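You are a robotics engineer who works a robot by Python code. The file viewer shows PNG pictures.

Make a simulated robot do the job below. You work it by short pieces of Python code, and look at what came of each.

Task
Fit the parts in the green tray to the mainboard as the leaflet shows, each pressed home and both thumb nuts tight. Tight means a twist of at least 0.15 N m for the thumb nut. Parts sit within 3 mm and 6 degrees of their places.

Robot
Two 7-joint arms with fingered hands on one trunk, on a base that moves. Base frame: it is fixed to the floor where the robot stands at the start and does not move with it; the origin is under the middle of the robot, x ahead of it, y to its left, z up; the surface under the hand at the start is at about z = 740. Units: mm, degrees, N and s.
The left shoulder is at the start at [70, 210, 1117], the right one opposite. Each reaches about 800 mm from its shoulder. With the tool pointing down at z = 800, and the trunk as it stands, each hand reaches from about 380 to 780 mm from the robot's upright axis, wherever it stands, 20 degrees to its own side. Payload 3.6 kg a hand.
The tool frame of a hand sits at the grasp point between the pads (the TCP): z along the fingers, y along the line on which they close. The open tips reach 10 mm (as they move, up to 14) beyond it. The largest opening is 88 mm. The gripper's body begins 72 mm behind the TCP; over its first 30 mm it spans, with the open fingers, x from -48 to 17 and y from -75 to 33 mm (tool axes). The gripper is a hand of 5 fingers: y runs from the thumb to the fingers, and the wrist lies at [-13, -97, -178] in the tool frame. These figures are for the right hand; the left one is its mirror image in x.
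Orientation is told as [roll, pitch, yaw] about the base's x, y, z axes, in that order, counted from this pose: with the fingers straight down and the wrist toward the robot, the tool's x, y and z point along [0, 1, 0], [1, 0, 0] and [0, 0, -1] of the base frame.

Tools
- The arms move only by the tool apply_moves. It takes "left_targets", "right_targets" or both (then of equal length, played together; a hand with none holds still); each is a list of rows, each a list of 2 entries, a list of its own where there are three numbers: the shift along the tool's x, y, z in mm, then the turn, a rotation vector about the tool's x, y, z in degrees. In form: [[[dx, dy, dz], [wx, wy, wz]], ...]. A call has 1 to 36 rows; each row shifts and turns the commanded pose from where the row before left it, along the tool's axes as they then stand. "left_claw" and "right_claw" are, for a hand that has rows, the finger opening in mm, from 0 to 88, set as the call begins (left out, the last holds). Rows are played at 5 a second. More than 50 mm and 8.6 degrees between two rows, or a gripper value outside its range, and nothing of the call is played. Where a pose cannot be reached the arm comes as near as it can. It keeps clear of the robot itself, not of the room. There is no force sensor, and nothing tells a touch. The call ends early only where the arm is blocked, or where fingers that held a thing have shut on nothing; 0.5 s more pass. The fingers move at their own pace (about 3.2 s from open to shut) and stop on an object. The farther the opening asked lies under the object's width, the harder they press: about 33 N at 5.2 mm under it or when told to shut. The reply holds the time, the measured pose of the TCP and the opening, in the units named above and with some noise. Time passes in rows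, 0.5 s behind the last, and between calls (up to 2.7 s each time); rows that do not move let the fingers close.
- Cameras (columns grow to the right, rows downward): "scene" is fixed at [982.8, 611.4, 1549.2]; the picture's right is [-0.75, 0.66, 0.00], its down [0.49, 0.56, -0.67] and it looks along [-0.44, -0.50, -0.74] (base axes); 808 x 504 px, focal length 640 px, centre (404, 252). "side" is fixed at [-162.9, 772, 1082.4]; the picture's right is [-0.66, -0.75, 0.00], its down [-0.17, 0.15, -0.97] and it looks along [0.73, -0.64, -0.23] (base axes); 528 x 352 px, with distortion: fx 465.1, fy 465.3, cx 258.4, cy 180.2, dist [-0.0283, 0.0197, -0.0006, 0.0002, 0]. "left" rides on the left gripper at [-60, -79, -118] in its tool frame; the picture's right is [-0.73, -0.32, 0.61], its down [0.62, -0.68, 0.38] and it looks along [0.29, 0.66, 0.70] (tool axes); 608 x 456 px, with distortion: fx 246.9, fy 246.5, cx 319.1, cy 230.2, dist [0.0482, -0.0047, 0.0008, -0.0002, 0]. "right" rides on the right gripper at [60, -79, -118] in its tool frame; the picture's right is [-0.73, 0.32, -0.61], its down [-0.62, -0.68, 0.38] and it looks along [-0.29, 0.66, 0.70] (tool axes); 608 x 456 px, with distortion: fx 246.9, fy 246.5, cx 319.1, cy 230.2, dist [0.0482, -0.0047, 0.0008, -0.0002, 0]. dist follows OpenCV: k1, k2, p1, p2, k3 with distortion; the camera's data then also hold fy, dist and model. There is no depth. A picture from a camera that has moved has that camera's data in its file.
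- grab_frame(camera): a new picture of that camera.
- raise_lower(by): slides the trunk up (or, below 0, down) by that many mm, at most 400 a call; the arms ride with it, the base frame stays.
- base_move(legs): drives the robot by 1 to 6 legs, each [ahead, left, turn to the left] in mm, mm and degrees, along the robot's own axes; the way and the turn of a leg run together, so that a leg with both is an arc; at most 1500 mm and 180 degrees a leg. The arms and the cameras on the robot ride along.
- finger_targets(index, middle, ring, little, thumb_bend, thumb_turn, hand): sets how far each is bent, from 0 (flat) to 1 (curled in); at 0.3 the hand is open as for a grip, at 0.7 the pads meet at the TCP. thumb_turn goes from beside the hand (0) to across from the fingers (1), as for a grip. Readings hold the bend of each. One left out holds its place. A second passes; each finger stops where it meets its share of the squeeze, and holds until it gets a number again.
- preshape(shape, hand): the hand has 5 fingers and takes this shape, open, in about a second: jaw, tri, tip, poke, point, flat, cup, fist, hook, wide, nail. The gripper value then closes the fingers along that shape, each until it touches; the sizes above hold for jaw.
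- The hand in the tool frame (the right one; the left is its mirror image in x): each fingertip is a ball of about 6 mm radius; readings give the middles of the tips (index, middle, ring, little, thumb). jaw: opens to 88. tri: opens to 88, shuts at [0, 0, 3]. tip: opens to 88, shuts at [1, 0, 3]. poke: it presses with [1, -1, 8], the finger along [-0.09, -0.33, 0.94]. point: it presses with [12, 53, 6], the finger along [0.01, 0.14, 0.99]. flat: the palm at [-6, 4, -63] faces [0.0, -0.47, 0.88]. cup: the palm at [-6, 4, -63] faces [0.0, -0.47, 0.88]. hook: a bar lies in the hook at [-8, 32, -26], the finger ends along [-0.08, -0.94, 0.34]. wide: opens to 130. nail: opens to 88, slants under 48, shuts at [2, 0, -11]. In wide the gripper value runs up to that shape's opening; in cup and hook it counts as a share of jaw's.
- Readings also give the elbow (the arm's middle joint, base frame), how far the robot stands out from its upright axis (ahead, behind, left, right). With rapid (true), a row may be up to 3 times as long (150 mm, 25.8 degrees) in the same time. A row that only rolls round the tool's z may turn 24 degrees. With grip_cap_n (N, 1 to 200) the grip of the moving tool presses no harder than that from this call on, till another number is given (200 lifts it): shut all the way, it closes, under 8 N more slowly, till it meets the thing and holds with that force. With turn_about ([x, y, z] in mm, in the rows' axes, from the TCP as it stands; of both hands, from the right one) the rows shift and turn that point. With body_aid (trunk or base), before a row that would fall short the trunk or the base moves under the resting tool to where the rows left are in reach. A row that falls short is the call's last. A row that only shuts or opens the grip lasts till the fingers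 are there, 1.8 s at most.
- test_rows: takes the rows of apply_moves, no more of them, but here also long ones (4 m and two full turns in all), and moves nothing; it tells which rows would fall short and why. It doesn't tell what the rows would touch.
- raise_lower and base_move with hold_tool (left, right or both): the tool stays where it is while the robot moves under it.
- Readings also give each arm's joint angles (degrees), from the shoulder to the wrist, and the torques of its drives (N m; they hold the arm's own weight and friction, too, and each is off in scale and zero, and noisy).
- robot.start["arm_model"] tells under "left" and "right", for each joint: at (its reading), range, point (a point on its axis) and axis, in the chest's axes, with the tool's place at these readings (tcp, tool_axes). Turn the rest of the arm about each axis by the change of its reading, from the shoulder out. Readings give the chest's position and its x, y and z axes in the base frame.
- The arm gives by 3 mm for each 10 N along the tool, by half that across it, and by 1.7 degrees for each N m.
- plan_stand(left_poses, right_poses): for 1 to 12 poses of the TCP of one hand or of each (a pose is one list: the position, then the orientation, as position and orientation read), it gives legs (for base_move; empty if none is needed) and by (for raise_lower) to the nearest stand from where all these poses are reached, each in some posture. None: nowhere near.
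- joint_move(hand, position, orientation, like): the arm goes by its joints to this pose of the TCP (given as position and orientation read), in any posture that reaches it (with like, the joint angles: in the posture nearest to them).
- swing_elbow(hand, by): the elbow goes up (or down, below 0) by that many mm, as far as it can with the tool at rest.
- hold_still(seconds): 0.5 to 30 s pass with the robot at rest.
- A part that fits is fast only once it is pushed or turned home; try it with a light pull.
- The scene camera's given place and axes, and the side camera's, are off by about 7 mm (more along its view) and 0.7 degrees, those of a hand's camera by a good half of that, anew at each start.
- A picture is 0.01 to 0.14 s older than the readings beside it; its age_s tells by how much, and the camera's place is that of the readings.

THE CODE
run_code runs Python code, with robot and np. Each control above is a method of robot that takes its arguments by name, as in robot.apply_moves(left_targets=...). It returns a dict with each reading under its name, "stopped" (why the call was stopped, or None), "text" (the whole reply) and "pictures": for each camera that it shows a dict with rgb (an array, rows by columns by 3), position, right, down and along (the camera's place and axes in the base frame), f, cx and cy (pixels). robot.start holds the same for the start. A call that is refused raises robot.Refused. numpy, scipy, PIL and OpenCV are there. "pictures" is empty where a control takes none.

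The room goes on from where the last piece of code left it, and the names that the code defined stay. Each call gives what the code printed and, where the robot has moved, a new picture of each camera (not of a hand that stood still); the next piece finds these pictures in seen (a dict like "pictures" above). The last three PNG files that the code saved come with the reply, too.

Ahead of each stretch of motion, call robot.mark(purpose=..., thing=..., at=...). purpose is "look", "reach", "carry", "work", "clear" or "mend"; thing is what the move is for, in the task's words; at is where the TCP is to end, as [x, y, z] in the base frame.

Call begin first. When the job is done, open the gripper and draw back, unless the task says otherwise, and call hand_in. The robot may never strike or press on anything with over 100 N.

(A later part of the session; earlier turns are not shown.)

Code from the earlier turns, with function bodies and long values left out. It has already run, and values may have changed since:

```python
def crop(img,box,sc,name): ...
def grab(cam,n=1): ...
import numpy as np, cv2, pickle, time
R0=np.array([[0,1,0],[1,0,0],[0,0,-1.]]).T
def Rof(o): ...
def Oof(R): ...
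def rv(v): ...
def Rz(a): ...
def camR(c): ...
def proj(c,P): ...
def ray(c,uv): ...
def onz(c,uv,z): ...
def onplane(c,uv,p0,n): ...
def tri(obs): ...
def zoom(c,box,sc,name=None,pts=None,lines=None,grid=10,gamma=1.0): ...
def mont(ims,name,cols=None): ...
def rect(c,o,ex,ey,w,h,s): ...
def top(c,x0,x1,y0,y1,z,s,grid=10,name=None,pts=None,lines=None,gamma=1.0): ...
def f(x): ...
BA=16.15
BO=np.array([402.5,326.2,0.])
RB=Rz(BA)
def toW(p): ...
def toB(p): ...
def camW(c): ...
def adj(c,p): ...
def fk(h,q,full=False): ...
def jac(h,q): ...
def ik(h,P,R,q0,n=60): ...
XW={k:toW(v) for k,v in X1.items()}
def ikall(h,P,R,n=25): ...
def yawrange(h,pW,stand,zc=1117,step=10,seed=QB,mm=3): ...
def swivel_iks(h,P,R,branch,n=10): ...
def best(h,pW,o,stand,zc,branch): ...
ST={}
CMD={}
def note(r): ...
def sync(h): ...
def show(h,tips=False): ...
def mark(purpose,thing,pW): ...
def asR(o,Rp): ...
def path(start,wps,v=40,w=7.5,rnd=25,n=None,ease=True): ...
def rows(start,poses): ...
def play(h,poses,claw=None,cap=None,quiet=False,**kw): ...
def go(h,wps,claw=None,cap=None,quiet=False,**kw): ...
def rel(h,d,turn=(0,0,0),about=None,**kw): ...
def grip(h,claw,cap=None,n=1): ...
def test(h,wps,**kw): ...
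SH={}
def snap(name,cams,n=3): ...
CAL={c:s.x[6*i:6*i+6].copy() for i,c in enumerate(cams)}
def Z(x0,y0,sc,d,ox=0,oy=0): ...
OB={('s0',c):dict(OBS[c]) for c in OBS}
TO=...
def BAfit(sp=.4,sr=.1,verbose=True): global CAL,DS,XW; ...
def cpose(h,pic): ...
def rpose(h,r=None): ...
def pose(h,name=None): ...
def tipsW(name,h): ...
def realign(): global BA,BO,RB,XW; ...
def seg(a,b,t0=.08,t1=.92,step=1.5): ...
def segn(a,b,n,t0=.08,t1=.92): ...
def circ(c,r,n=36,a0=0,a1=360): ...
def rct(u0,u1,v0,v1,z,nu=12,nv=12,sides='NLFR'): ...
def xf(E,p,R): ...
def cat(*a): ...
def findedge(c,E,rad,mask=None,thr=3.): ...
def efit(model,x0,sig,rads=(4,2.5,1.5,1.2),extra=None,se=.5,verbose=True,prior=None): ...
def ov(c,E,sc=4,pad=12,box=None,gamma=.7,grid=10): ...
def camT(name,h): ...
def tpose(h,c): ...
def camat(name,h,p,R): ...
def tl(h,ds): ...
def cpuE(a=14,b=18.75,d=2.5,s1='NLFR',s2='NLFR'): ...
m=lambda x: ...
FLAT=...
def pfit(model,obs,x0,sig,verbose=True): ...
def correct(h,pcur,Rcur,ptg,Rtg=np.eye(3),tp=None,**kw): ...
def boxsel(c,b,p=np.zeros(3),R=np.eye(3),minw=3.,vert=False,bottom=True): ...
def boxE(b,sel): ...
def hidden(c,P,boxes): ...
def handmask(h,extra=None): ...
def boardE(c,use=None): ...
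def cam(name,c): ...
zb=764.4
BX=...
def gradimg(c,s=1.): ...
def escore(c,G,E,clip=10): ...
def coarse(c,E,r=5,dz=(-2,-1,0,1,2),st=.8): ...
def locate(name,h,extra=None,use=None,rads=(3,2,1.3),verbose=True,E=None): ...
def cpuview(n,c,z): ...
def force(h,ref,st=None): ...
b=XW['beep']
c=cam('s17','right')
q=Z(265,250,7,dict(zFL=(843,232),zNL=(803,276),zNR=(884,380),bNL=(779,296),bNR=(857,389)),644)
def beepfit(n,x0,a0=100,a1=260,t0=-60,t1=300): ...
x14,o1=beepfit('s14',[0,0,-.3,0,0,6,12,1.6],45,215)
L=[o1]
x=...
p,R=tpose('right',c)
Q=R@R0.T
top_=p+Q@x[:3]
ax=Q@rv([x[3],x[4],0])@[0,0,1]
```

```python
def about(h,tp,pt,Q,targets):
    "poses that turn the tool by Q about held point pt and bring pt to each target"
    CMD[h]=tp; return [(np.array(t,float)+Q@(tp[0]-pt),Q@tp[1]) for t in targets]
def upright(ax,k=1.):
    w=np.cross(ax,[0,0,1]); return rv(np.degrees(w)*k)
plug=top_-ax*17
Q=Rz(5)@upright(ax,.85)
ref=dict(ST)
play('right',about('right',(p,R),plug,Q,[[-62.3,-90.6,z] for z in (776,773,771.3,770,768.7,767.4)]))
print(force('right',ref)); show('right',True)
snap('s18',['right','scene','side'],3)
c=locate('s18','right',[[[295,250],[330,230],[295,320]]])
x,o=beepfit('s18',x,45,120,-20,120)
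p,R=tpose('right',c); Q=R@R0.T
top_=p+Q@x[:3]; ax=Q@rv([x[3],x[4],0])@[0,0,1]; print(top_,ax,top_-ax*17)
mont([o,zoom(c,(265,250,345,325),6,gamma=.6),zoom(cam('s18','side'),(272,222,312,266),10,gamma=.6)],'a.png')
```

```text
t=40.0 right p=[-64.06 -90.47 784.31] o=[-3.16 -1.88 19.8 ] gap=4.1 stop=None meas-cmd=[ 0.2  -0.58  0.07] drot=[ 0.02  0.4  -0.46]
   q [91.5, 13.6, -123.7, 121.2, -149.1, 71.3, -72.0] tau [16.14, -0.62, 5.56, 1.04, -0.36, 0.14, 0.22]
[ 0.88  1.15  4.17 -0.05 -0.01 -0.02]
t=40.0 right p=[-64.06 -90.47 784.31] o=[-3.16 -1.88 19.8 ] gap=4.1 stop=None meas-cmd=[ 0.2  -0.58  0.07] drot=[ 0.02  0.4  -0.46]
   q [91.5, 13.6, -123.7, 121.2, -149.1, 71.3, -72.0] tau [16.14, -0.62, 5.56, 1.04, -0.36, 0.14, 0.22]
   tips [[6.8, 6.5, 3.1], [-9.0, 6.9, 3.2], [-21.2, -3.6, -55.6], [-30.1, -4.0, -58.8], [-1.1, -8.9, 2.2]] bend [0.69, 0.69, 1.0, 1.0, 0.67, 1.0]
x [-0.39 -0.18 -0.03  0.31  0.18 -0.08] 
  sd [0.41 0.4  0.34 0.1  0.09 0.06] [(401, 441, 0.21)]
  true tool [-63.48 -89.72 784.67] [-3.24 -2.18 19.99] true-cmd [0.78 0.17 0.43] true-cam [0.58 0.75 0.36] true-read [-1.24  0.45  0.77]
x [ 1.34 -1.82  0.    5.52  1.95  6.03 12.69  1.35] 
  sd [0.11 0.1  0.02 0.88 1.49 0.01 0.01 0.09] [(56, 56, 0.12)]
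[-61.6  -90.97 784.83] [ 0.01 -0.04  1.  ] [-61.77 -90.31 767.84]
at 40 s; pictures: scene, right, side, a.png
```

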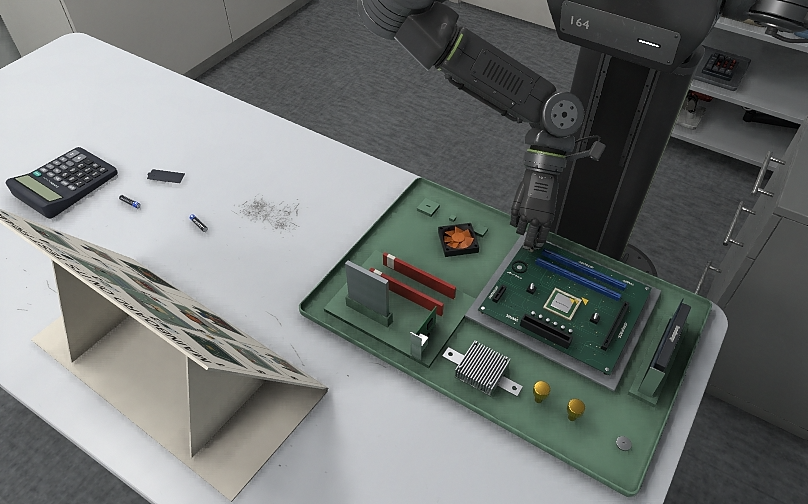

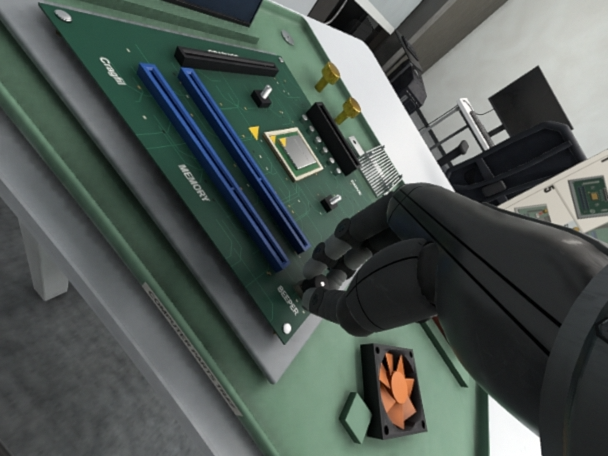

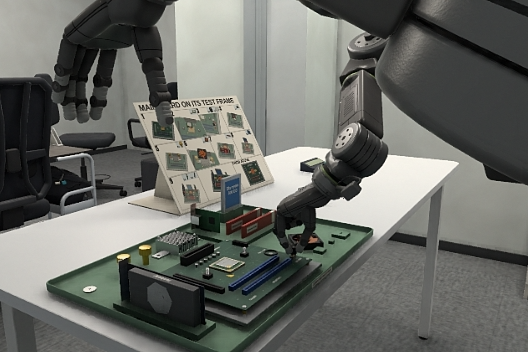

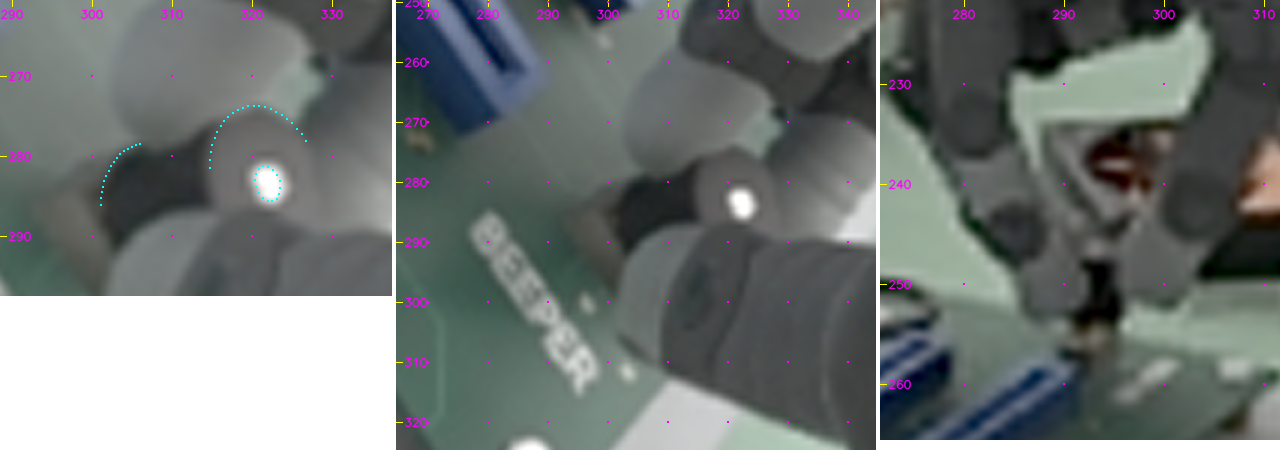

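```python
def beepst(n):
    global x
    snap(n,['right','side'],3)
    c=locate(n,'right',[[[295,250],[330,230],[295,320]]],verbose=False)
    x,o=beepfit(n,x,45,120,-20,120)
    p,R=tpose('right',c); Q=R@R0.T
    print('tool',p,'true-cmd',p-CMD['right'][0],'top',p+Q@x[:3],Q@rv([x[3],x[4],0])@[0,0,1],'F',force('right',ref),ST['right_fingertips'])
    return [zoom(c,(275,255,345,320),6,gamma=.6,pts=proj(c,np.array([[-62.45,-90.6,z] for z in (780,782,784,786)]))),zoom(cam(n,'side'),(277,232,309,266),11,gamma=.6)]
mark('work','beeper',CMD['right'][0]+[0,0,-6])
p,R=CMD['right']
play('right',[(p+[-.4,.1,-1.5],R),(p+[-.6,.1,-3],R),(p+[-.7,.1,-4.5],R),(p+[-.7,.1,-6],R)],cap=22)
L=beepst('s19'); mont(L,'a.png')
```

```text
t=41.4 right p=[-67.71 -90.49 778.03] o=[-3.12 -1.72 19.83] gap=2.6 stop=None meas-cmd=[-2.75 -0.69 -0.21] drot=[ 0.    0.57 -0.43]
   q [90.5, 13.2, -124.2, 120.9, -149.9, 71.3, -71.5] tau [21.91, 0.75, 7.59, -4.25, -2.78, 0.83, 0.21]
x [ 1.27 -0.45  0.    5.53  0.42  6.03 12.69  1.41] 
  sd [0.56 0.26 0.02 2.78 4.57 0.01 0.01 0.18] [(25, 56, 0.39)]
tool [-70.14 -91.82 778.21] true-cmd [-5.18 -2.02 -0.03] top [-68.79 -91.81 778.28] [-0.01 -0.05  1.  ] F [-13.68  -4.92   5.83  -0.02   0.03  -0.19] [[5.0, 2.2, 1.3], [-11.3, 0.7, -0.2], [-21.2, -3.6, -55.6], [-30.1, -4.0, -58.8], [-1.7, -0.7, -0.8]]
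at 42 s; pictures: scene, right, side, a.png
```

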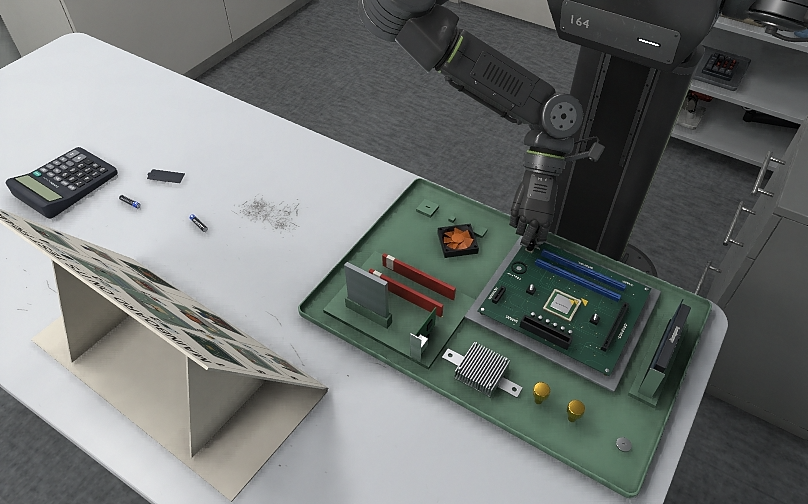

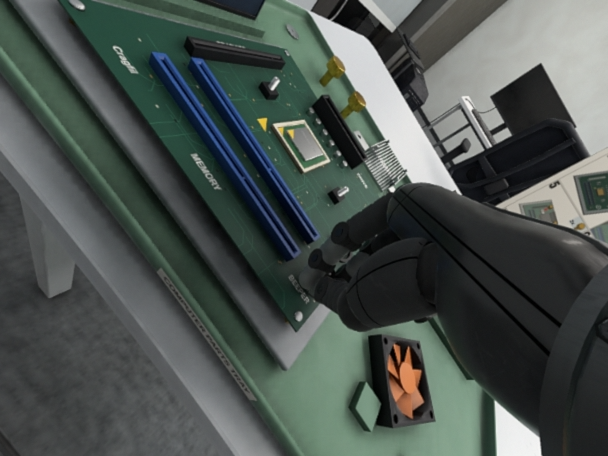

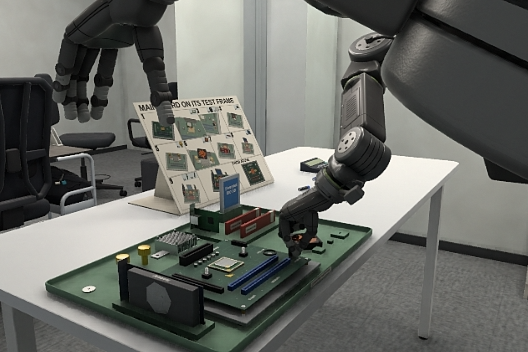

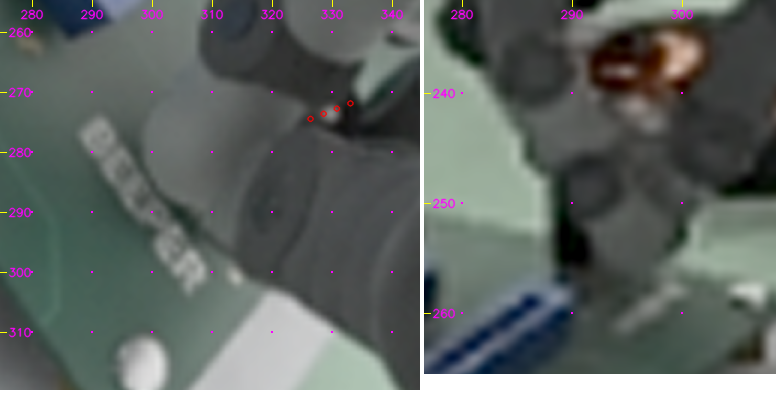

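```python
p,R=CMD['right']
mark('mend','beeper',p+[-5,-2,20])
play('right',[(p+[-3,-1.1,.5],R),(p+[-4.5,-1.6,2],R),(p+[-5,-1.8,6],R),(p+[-5,-1.8,12],R),(p+[-4,-1.4,20],R)],cap=2); show('right',True)
snap('s20',['right','scene','side','left'],4)
def boardshift(n,verbose=False):
    cs=[cam(n,'scene'),cam(n,'side')]
    Es=[boardE(c) for c in cs]
    Es[0]=cat(Es[0],rct(-92.2,92.2,-105,105,zb,20,20,'NR'))
    return efit(lambda x:[(c,xf(E,[x[0],x[1],0],Rz(x[2]))) for c,E in zip(cs,Es)],[0,0,0],[5,5,2],rads=(2,1.5,1.2,1.2),verbose=verbose)
print(boardshift('s2'),boardshift('s13'),boardshift('s18'),boardshift('s20',True))
c=locate('s20','right',[[[295,250],[330,230],[295,320]]])
d=np.abs(SH['s20']['scene']['rgb'].astype(int)-SH['s17']['scene']['rgb'].astype(int)).clip(0,85).astype(np.uint8)*3
mont([zoom(c,(275,245,345,315),6,gamma=.6,pts=proj(c,np.array([[-62.45,-90.6,z] for z in (780,782,784,786)]))),zoom(cam('s20','side'),(277,227,309,266),11,gamma=.6),zoom(d,(290,160,740,504),1.2,grid=0)],'a.png')
```

```text
t=43.3 right p=[-69.01 -92.18 795.85] o=[-3.31 -1.85 19.97] gap=0.0 stop=None meas-cmd=[-0.05 -0.99 -2.4 ] drot=[-0.14  0.38 -0.29]
   q [92.9, 14.2, -122.8, 123.5, -147.6, 72.4, -72.0] tau [18.82, -1.24, 6.3, 0.36, -0.7, 0.13, 0.2]
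t=43.3 right p=[-69.01 -92.18 795.85] o=[-3.31 -1.85 19.97] gap=0.0 stop=None meas-cmd=[-0.05 -0.99 -2.4 ] drot=[-0.14  0.38 -0.29]
   q [92.9, 14.2, -122.8, 123.5, -147.6, 72.4, -72.0] tau [18.82, -1.24, 6.3, 0.36, -0.7, 0.13, 0.2]
   tips [[7.4, 3.0, 3.1], [-6.8, 2.5, 2.1], [-21.7, -5.5, -50.9], [-29.5, -6.0, -55.3], [0.1, -3.7, 2.0]] bend [0.71, 0.71, 0.99, 0.99, 0.71, 1.0]
x [1.99 0.46 0.18] 
  sd [0.07 0.09 0.08] [(367, 368, 0.18), (272, 274, 0.21)]
[0.21 0.26 0.03] [0.22 0.26 0.02] [0.29 0.26 0.05] [1.99 0.46 0.18]
x [-0.7  -0.1  -2.15  0.11  0.12  0.22] 
  sd [0.47 0.47 0.38 0.11 0.1  0.06] [(388, 429, 0.21)]
  true tool [-70.69 -91.44 797.03] [-3.21 -2.07 19.85] true-cmd [-1.73 -0.25 -1.21] true-cam [-1.68  0.74  1.18] true-read [-2.83  0.08  0.33]
at 43 s; pictures: scene, right, side, a.png
```

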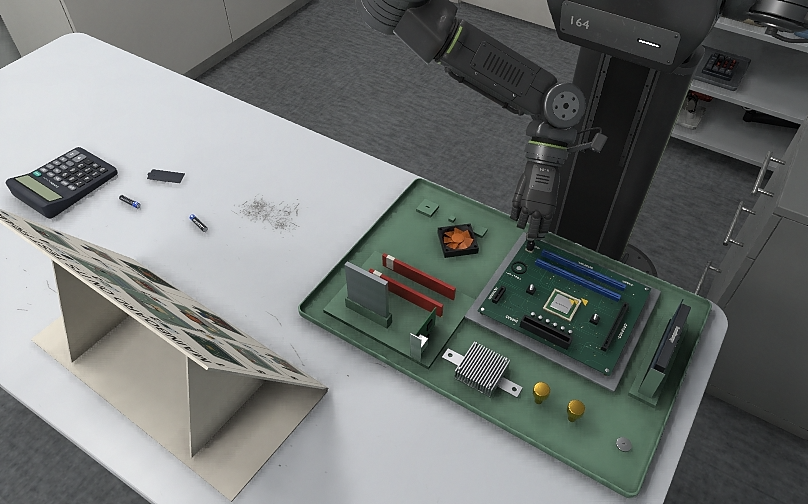

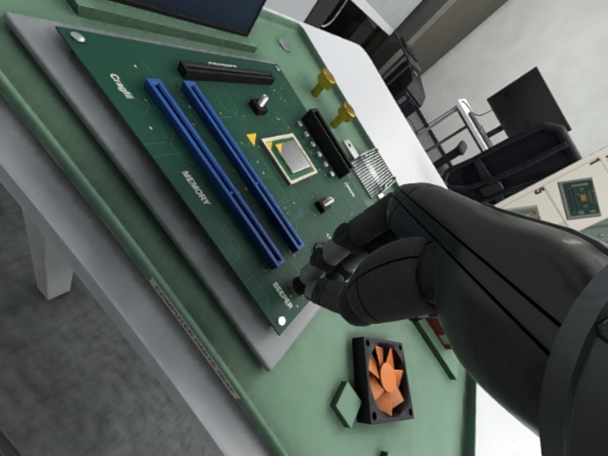

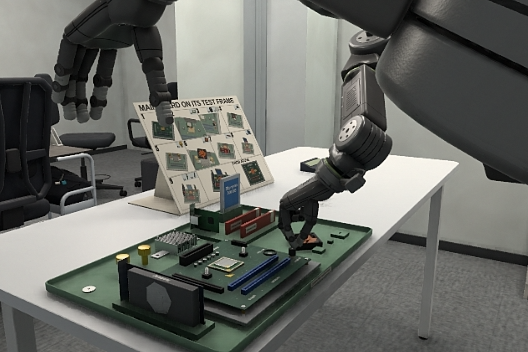

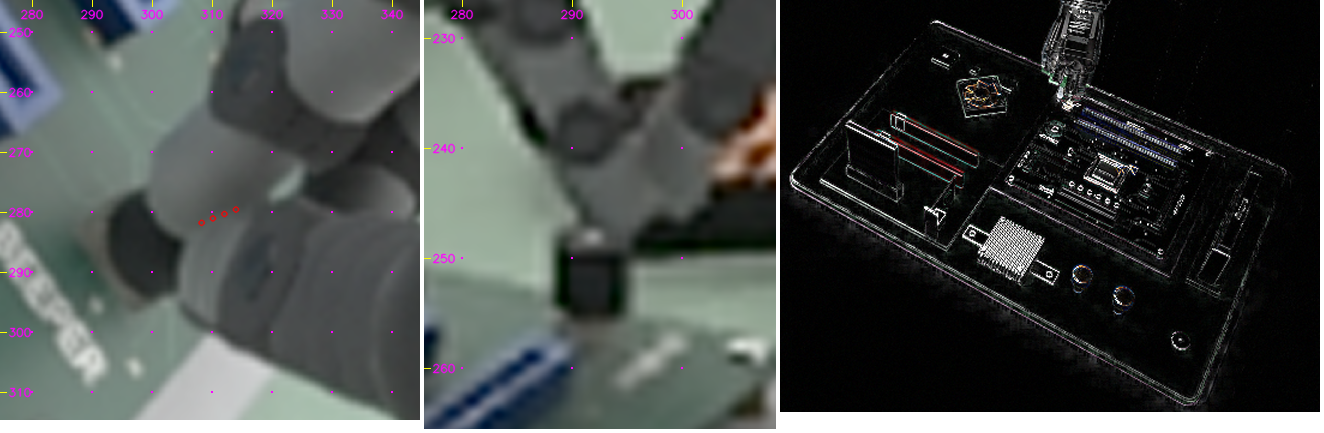

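```python
lib9=r'''
def camW(c):
    o,Rb=c.get('frame',(BO,RB)); q=dict(c); q['position']=(c['position']-o)@Rb; R=Rb.T@camR(c); q['right'],q['down'],q['along']=R.T; return q
def reframe(d,keep=()):
    "the tray has moved by d=(du,dv,dyaw): older shots keep their frame"
    global BO,RB,BA
    for n in SH:
        if n not in keep:
            for k in ('left','right','scene','side'):
                if k in SH[n]: SH[n][k].setdefault('frame',(BO.copy(),RB.copy()))
    CB={h:(toB(CMD[h][0]),RB@CMD[h][1]) for h in CMD}
    BO=toB([d[0],d[1],0]); BA+=d[2]; RB=Rz(BA)
    for h in CB: CMD[h]=(toW(CB[h][0]),RB.T@CB[h][1])
'''
open('lib9.py','w').write(lib9); exec(lib9)
BS0=np.array([.22,.26,.03])
reframe([1.77,.2,.15],keep=('s20',))
CMD['right']=tpose('right',c); CMD['right']=(CMD['right'][0]+[0,0,.6],CMD['right'][1])
Rg=Rof([0,0,18]); ref=dict(ST)
mark('work','beeper',[-61.3,-90.2,786])
play('right',path(CMD['right'],[([-61.3,-90.2,794],Rg)],n=3)+[(np.array([-61.3,-90.2,z]),Rg) for z in (791,788.5,786)],cap=6)
print(force('right',ref)); show('right',True)
snap('s21',['right','scene','side'],4)
c=locate('s21','right',[[[295,250],[330,230],[295,320]]])
E=cat(circ([-62.45,-90.6,783],6,16),circ([-62.45,-90.6,770.6],6,16))
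mont([ov(c,E,6,gamma=.5,pad=20)]+[ov(cam(n,'side'),E,12,pad=9,gamma=.6) for n in ('s20','s21')]+[ov(cam(n,'scene'),E,12,pad=9,gamma=.6) for n in ('s20',)],'a.png')
```

```text
t=45.2 right p=[-61.62 -88.57 790.16] o=[-0.22  0.05 17.85] gap=0.0 stop=None meas-cmd=[-0.32  1.63  4.16] drot=[-0.22 -0.02 -0.15]
   q [91.8, 15.6, -121.9, 120.3, -146.0, 68.1, -72.7] tau [13.55, -0.93, 3.09, -1.18, 0.03, -0.19, 0.2]
[-3.12 -2.38 14.91 -0.02 -0.04  0.03]
t=45.2 right p=[-61.62 -88.57 790.16] o=[-0.22  0.05 17.85] gap=0.0 stop=None meas-cmd=[-0.32  1.63  4.16] drot=[-0.22 -0.02 -0.15]
   q [91.8, 15.6, -121.9, 120.3, -146.0, 68.1, -72.7] tau [13.55, -0.93, 3.09, -1.18, 0.03, -0.19, 0.2]
   tips [[7.6, 2.2, 3.3], [-6.6, 2.8, 2.5], [-20.8, -4.1, -54.2], [-31.0, -5.2, -58.2], [-0.1, -1.9, 1.7]] bend [0.71, 0.71, 1.0, 1.0, 0.72, 1.0]
x [-0.15  0.53 -0.28  0.14  0.33  0.02] 
  sd [0.36 0.44 0.36 0.12 0.09 0.06] [(397, 444, 0.19)]
  true tool [-61.47 -89.09 790.67] [-0.38 -0.27 17.8 ] true-cmd [-0.17  1.11  4.67] true-cam [ 0.15 -0.53  0.5 ] true-read [-0.77  1.14  1.47]
at 45 s; pictures: scene, right, side, a.png
```

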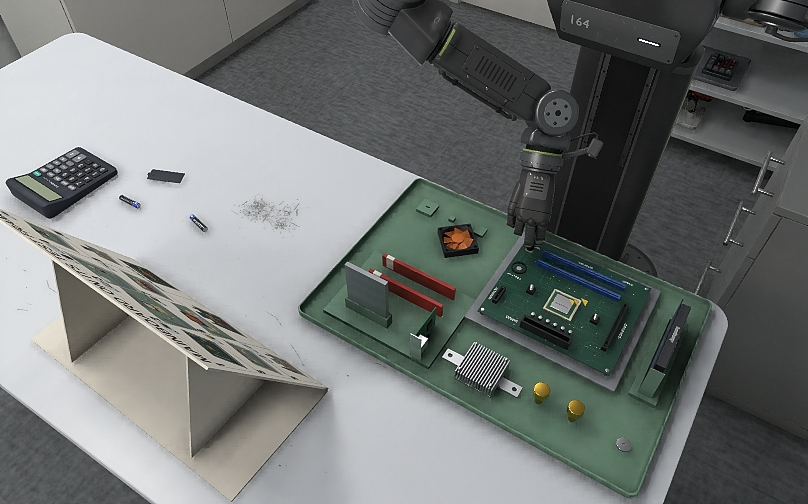

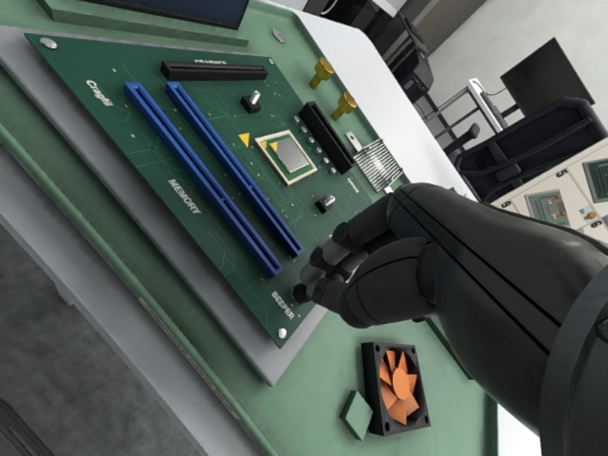

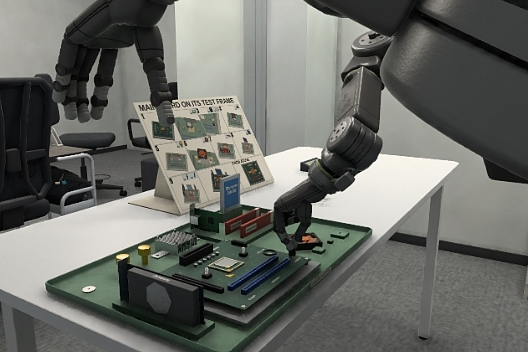

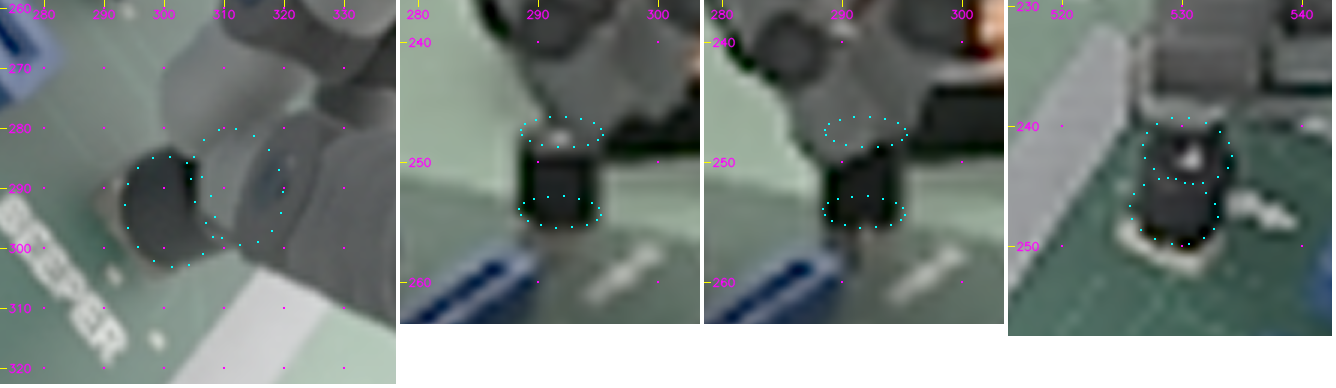

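```python
mark('clear','beeper',[10,-245,835])
p,R=CMD['right']
go('right',[(p+[0,-4,45],None),([10,-245,835],[0,0,42])],claw=70,cap=15,v=35,rnd=30)
snap('s22',['right','scene','side','left'],3); print(boardshift('s22')-BS0)
A=Z(390,40,4.5,dict(bL=(184,650),bR=(230,617),FL=(232,690),FR=(252,670),NR=(574,931),NL=(527,962),pN=(605,944)))
B=Z(300,0,3,dict(bL=(134,984),bR=(160,960),pN=(445,1246)))
C=Z(290,160,3,dict(bR=(1080,625),bL=(1122,637),NL=(1203,438),NR=(1181,430),FL=(1119,620),FR=(1095,612),pN=(1179,416)))
D=Z(30,80,4,dict(NL=(652,843),NR=(676,829),FL=(393,765),FR=(412,750),pN=(690,824)))
for k in A:
    o=[(cam(*n),d[k]) for n,d in ((('s1','left'),A),(('s0','left'),B),(('s0','scene'),C),(('s0','side'),D)) if k in d]; X,res=tri(o); print(k,X,np.abs(res).max().round(1))
stand=(*toW(ST['chest position'])[:2],ST['robot x, y, heading'][2]-BA); print(stand,ST['chest position'])
for P,y in (([169,158,900],-65),([169,158,740],-65),([169,158,740],-55),([-18,-88,765],-20),([173,-52,765],0),([15,0,790],0)): print(P,y,best('left',P,[0,0,y],stand,1117,'B'),best('left',P,[0,0,y],stand,1117,'A'))
```

```text
t=47.4 right p=[  10.26 -246.83  836.2 ] o=[-0.2   0.01 41.85] gap=71.5 stop=None meas-cmd=[ 0.26 -1.83  1.2 ] drot=[-0.16 -0.13 -0.15]
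   q [103.4, 50.0, -126.5, 117.3, -121.9, 31.1, -137.0] tau [18.09, -1.67, 7.61, -0.4, -0.27, -0.23, 0.17]
   tips [[8.6, 41.1, 4.1], [-7.0, 40.4, 3.0], [-21.0, -5.6, -47.1], [-29.7, -7.6, -51.8], [-0.4, -42.1, 3.7]] bend [0.38, 0.38, 0.95, 0.96, 0.38, 0.98]
[-0.01  0.01 -0.02]
bL [ 87.52 164.85 817.98] 0.4
bR [ 88.16 147.57 813.85] 0.5
FL [ 70.55 162.39 804.69] 0.8
FR [ 72.27 152.5  805.47] 1.0
NR [-50.14 152.44 806.62] 0.7
NL [-50.43 164.43 806.64] 0.3
pN [-56.84 145.69 803.64] 9.2
(np.float64(-468.0786319980534), np.float64(-109.91386917821617), np.float64(-0.6019791243650374)) [-10.8, 87.1, 1115.6]
[169, 158, 900] -65 (np.float64(12.3758117915214), array([ 80.97,  42.06, -79.84,  53.24, 113.73, -68.62, -60.01])) (-1, None)
[169, 158, 740] -65 (np.float64(16.575318447592977), array([ 63.  ,  28.04, -63.41,  28.51, 105.1 , -64.42, -80.  ])) (-1, None)
[169, 158, 740] -55 (np.float64(25.613592824062636), array([ 59.96,  34.47, -65.24,  42.8 , 101.99, -55.39, -63.06])) (-1, None)
[-18, -88, 765] -20 (np.float64(14.371295139844122), array([  69.85,   32.72, -101.92,  115.23,   27.15,  -66.63,   79.71])) (np.float64(12.408945548074598), array([  77.93,   30.66, -111.12,  115.22, -151.59,   63.13,  -92.93]))
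[173, -52, 765] 0 (np.float64(24.00103640477065), array([ 71.2 ,  19.2 , -92.56,  69.7 ,  41.12, -57.  ,  67.81])) (np.float64(31.111666887100633), array([  80.98,   17.34, -109.83,   69.69, -130.22,   49.89, -103.49]))
[15, 0, 790] 0 (np.float64(9.722667835577354), array([  77.23,   42.23, -104.74,  117.45,   31.65,  -71.28,   91.71])) (np.float64(13.212323809130297), array([  85.02,   40.15, -114.  ,  117.44, -146.79,   67.79,  -82.41]))
at 47 s; pictures: scene, right, side
```

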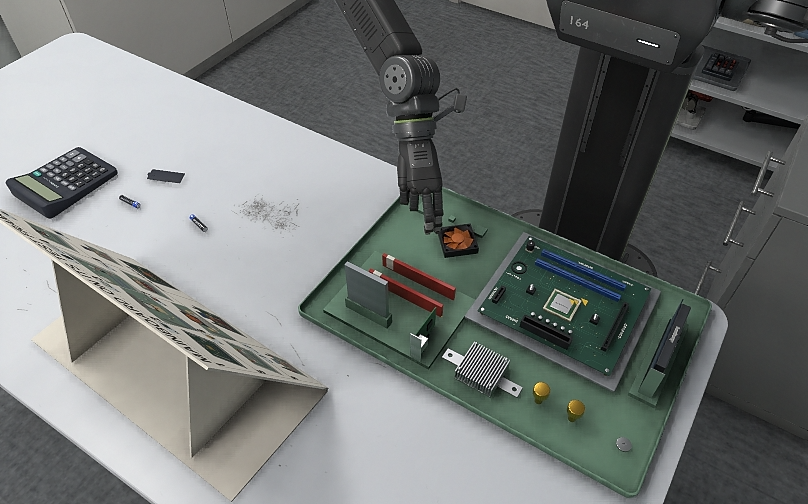

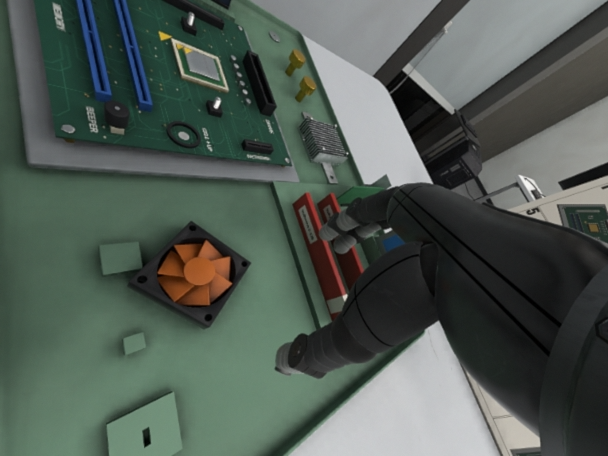

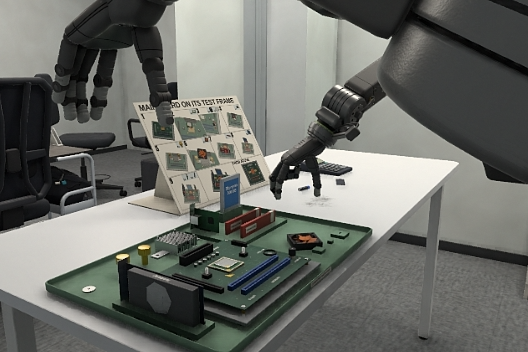

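```python
q0=np.array(ST['left_joint angles']); m,q1=best('left',[169,158,900],[0,0,-50],stand,1117,'B'); print(m,q1)
Rc=Rz(stand[2]); oc=np.array([stand[0],stand[1],1117])
for t in np.linspace(0,1,9):
    P,R,pts,_=fk('left',q0+(q1-q0)*t,True); print(round(t,2),Rc@P+oc,Oof(Rc@R),'elbow',Rc@pts[3]+oc,'wrist',Rc@pts[5]+oc)
```

```text
22.131656190837106 [ 80.16  47.33 -80.36  65.01 105.13 -58.87 -38.54]
0.0 [ -79.81  279.42 1046.88] [ 0.02 -0.17 -0.65] elbow [-418.62  404.99 1102.91] wrist [-177.06  293.08 1224.43]
0.12 [ -68.93  304.26 1016.54] [-7.43  1.   -1.51] elbow [-421.6   401.75 1072.12] wrist [-161.78  342.21 1192.91]
0.25 [-50.06 309.73 978.17] [-15.16   0.82  -4.71] elbow [-410.08  395.42 1038.38] wrist [-139.39  375.95 1147.88]
0.38 [-21.18 293.   938.92] [-21.71  -0.66 -10.12] elbow [-383.26  385.63 1008.48] wrist [-104.76  386.61 1098.35]
0.5 [ 15.3  257.05 906.26] [-25.6   -3.   -17.37] elbow [-343.38  372.45  989.11] wrist [ -58.45  372.51 1055.91]
0.62 [ 54.23 211.09 884.6 ] [-25.65  -5.26 -25.99] elbow [-295.3   356.43  985.53] wrist [  -6.56  338.96 1029.91]
0.75 [ 91.96 169.22 874.76] [-21.22  -6.19 -35.27] elbow [-245.65  338.48 1000.6 ] wrist [  43.04  296.98 1024.59]
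0.88 [129.19 147.2  877.72] [-12.45  -4.6  -43.91] elbow [-201.62  319.8  1034.35] wrist [  84.82  260.12 1040.33]
1.0 [169. 158. 900.] [ -0.   0. -50.] elbow [-169.75  301.6  1084.22] wrist [ 116.33  240.28 1077.82]
at 47 s; pictures: none, as the robot has not moved
```

```python
def jmove(h,p,o,like):
    r=note(robot.joint_move(hand=h,position=[float(v) for v in toB(p)],orientation=[float(v) for v in Oof(RB@asR(o,None))],like=[float(v) for v in like])); CMD[h]=(np.array(p,float),asR(o,None)); show(h)
co=XW['coin']
mark('reach','cell',[*co[:2],740])
note(robot.preshape(shape='nail',hand='left'))
jmove('left',[*co[:2],912],[0,0,-50],q1)
go('left',[([*co[:2],775],None)],claw=30,v=25,n=10)
snap('s23',['left','scene','side','right'],3)
c=cam('s23','left')
zoom(c,(255,60,608,440),3,'a.png',pts=proj(c,np.vstack([np.array(list(XW.values())),tipsW('s23','left')])),gamma=.7);
```

```text
t=53.0 left p=[168.92 157.78 910.95] o=[ -0.01  -0.19 -49.91] gap=87.9 stop=None meas-cmd=[-0.29 -0.31 -1.05] drot=[-0.15 -0.11  0.09]
   q [78.8, 47.9, -75.3, 67.1, 101.7, -61.5, -36.4] tau [14.07, 1.69, 5.51, 0.86, 0.22, 0.4, 0.1]
t=55.5 left p=[170.13 157.77 774.48] o=[ -0.04  -0.23 -50.05] gap=30.3 stop=None meas-cmd=[ 0.92 -0.32 -0.52] drot=[-0.2  -0.12 -0.05]
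   q [65.2, 42.1, -75.1, 56.6, 103.6, -50.1, -48.7] tau [14.13, 2.05, 4.78, 0.68, 0.22, 0.35, -0.02]
   tips [[-1.2, 21.3, -11.1], [6.7, -3.0, -39.7], [20.8, -5.9, -46.1], [30.6, -7.0, -51.8], [-1.5, -20.9, -12.6]] bend [0.66, 0.93, 0.95, 0.96, 0.49, 1.0]
at 55 s; pictures: scene, left, side, a.png
```

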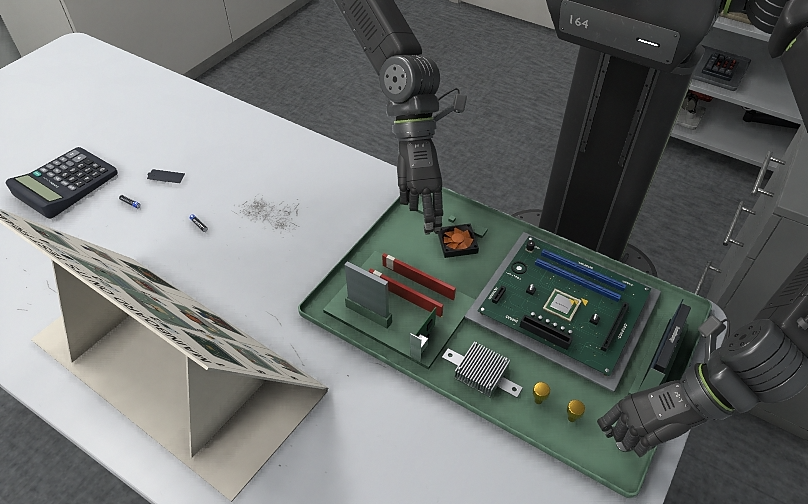

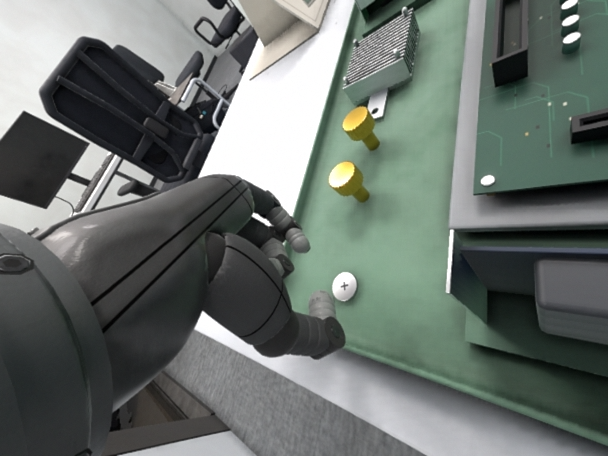

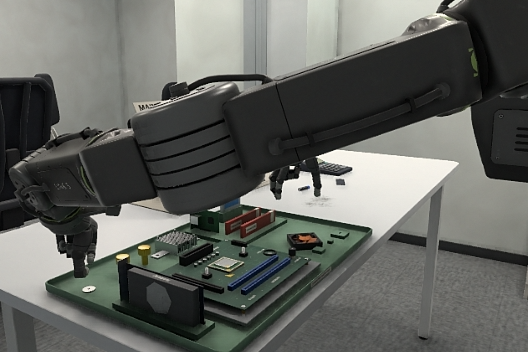

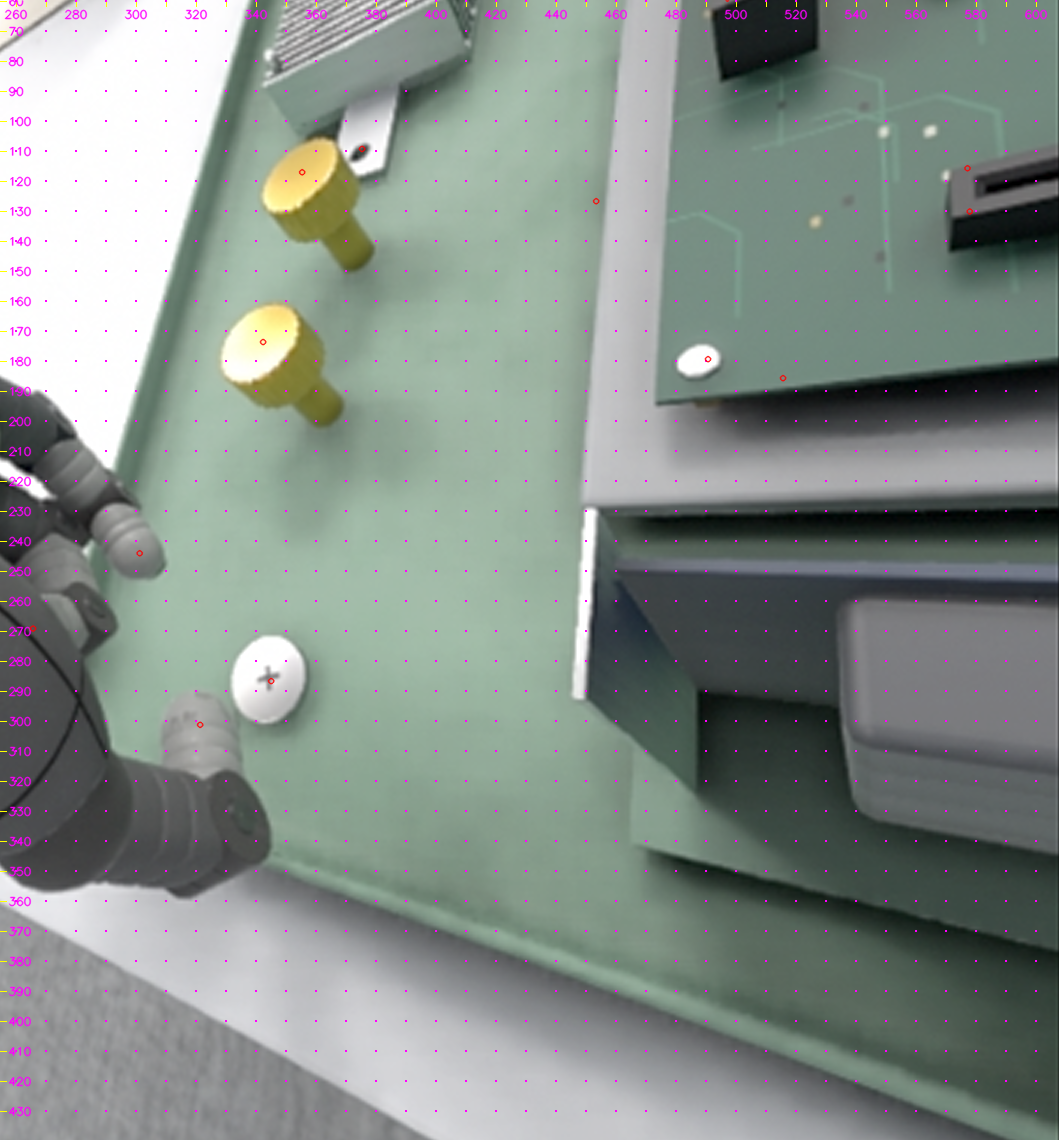

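```python
OB['s23','left']=Z(255,60,3,dict(sFL=(698,361),nutA=(300,175),nutB=(261,344),coin=(268,679),hL=(359,152),gFL=(951,215),gFR=(950,172)))
TO.append(('s23','left','left',Z(255,60,3,{0:(138,551),4:(197,727)}),1.0))
Xold=dict(XW); CALold=dict(CAL)
BAfit(.9,.15,False)
print(CAL,DS['s23','left'],'board moved in fit',np.mean([XW[k]-Xold[k] for k in ('sFL','sFR','sNL','sNR')],0))
p,R=tpose('left',cam('s23','left')); co=XW['coin']; print(p,Oof(R),p-CMD['left'][0],co,XW['nutA'],XW['nutB'])
CMD['left']=(CMD['left'][0]+.7*(p-CMD['left'][0]),CMD['left'][1]); Rg=CMD['left'][1]
tg=co-Rg@np.array([-1.3,.2,0]); ref=dict(ST)
play('left',[(np.array([*tg[:2],z]),Rg) for z in (769,760,752,746,742.5,740.2,738.7)]); print(force('left',ref)); show('left',True)
snap('s24',['left','scene','side'],3)
c=camat('s24','left',*CMD['left'])
mont([zoom(c,(275,215,365,330),5,pts=proj(c,[co]),gamma=.7),zoom(cam('s24','side'),(60,262,115,305),10,gamma=.6)],'a.png')
```

```text
{'scene': array([ 2.12,  0.65, -6.28, -0.7 , -0.1 , -0.18]), 'side': array([ 0.97, -1.97,  1.87,  0.07, -0.11, -0.15]), 'left': array([ 2.94, -1.28, -1.21, -0.54, -0.36, -0.18]), 'right': array([-3.2 , -2.83,  1.49,  0.33,  0.14,  0.12])} [ 0.06  0.17 -1.11  0.05 -0.01  0.03] board moved in fit [ 0.12 -0.11 -0.19]
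[169.42 158.13 775.21] [ -0.03  -0.27 -50.1 ] [0.21 0.04 0.21] [169.47 157.97 748.19] [170.38  34.36 776.54] [170.31  84.61 776.5 ]
t=57.4 left p=[171.23 156.64 739.68] o=[  0.08   0.14 -49.99] gap=29.9 stop=None meas-cmd=[ 0.89 -2.32  0.98] drot=[0.16 0.03 0.01]
   q [62.0, 37.9, -73.5, 49.4, 104.4, -48.7, -54.1] tau [13.69, 6.54, 3.76, -0.9, -0.48, 0.37, -0.19]
[ 1.05 -5.58 -0.07  0.06  0.07  0.02]
t=57.4 left p=[171.23 156.64 739.68] o=[  0.08   0.14 -49.99] gap=29.9 stop=None meas-cmd=[ 0.89 -2.32  0.98] drot=[0.16 0.03 0.01]
   q [62.0, 37.9, -73.5, 49.4, 104.4, -48.7, -54.1] tau [13.69, 6.54, 3.76, -0.9, -0.48, 0.37, -0.19]
   tips [[-1.2, 21.3, -11.1], [6.7, -3.0, -39.7], [20.8, -5.9, -46.1], [30.6, -7.0, -51.8], [-2.7, -18.5, -11.8]] bend [0.66, 0.93, 0.95, 0.96, 0.5, 1.0]
at 57 s; pictures: scene, left, side, a.png
```

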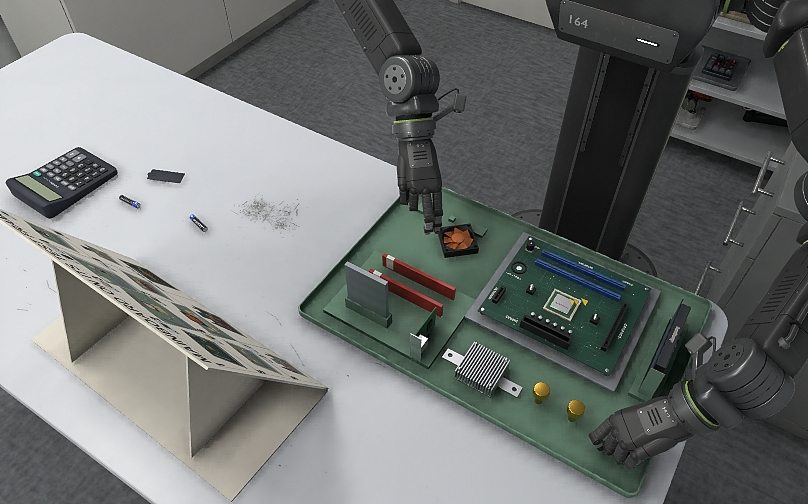

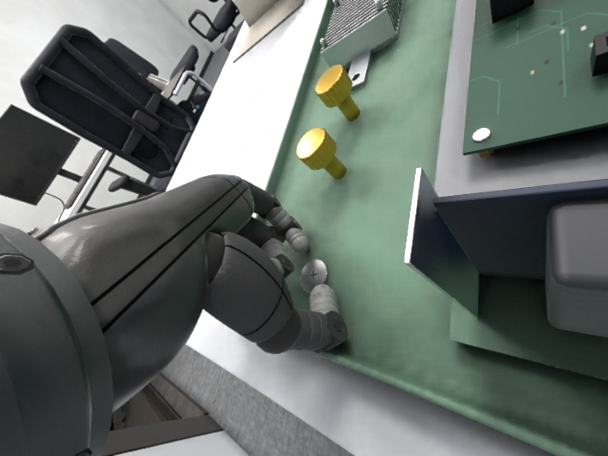

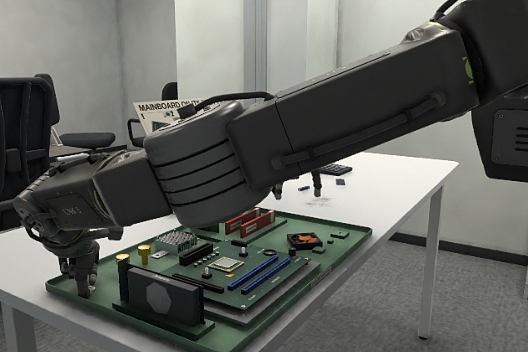

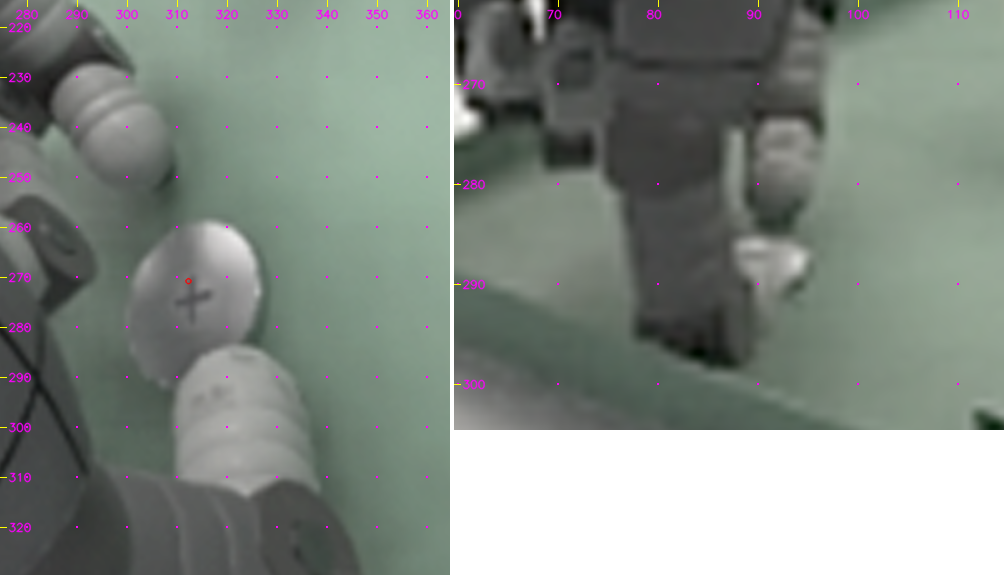

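```python
ct=camT('s24','left'); print(onz(ct,(313.2,274.3),748.1-739.6))
grip('left',0,5)
snap('s25',['left'],2); print(force('left',ref))
mark('carry','cell',[-18.4,-88.1,765])
play('left',tl('left',[[0,0,-4],[0,0,-8],[0,0,-8]])); show('left',True)
snap('s26',['left','scene','side'],3); print(boardshift('s26')-BS0)
mont([zoom(cam(n,'left'),(275,225,355,320),5,gamma=.8) for n in ('s25','s26')]+[zoom(cam('s26','side'),(60,255,115,300),9,gamma=.6)],'a.png')
```

```text
[-1.56 -0.53  8.5 ]
t=59.1 left p=[170.2  157.44 739.6 ] o=[ -0.01  -0.08 -50.07] gap=14.9 stop=None meas-cmd=[-0.13 -1.52  0.9 ] drot=[-0.06 -0.04 -0.07]
   q [61.8, 38.3, -73.3, 49.6, 104.6, -48.7, -54.5] tau [14.03, 2.86, 3.64, 0.22, 0.14, 0.01, -0.03]
   tips [[-1.8, 13.5, -10.4], [7.5, -2.5, -45.6], [21.3, -6.1, -49.9], [29.7, -6.6, -55.1], [-2.7, -14.7, -11.4]] bend [0.72, 0.97, 0.98, 0.99, 0.5, 1.0]
[ 1.86 -0.92  0.29  0.02  0.01  0.01]
t=60.3 left p=[169.24 157.65 756.93] o=[  0.    -0.02 -50.05] gap=14.8 stop=None meas-cmd=[-1.1  -1.31 -1.77] drot=[-0.01 -0.02 -0.05]
   q [63.2, 40.1, -73.5, 53.2, 103.3, -49.7, -51.2] tau [14.76, 3.21, 4.26, 1.37, 0.22, 0.34, 0.05]
t=60.3 left p=[169.24 157.65 756.93] o=[  0.    -0.02 -50.05] gap=14.8 stop=None meas-cmd=[-1.1  -1.31 -1.77] drot=[-0.01 -0.02 -0.05]
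   q [63.2, 40.1, -73.5, 53.2, 103.3, -49.7, -51.2] tau [14.76, 3.21, 4.26, 1.37, 0.22, 0.34, 0.05]
   tips [[-1.8, 13.5, -10.4], [7.5, -2.5, -45.6], [20.2, -5.0, -51.3], [30.0, -6.2, -57.2], [-2.7, -14.7, -11.4]] bend [0.72, 0.97, 0.99, 1.0, 0.5, 1.0]
[ 0.2  -0.04 -0.02]
at 60 s; pictures: scene, left, side, a.png
```

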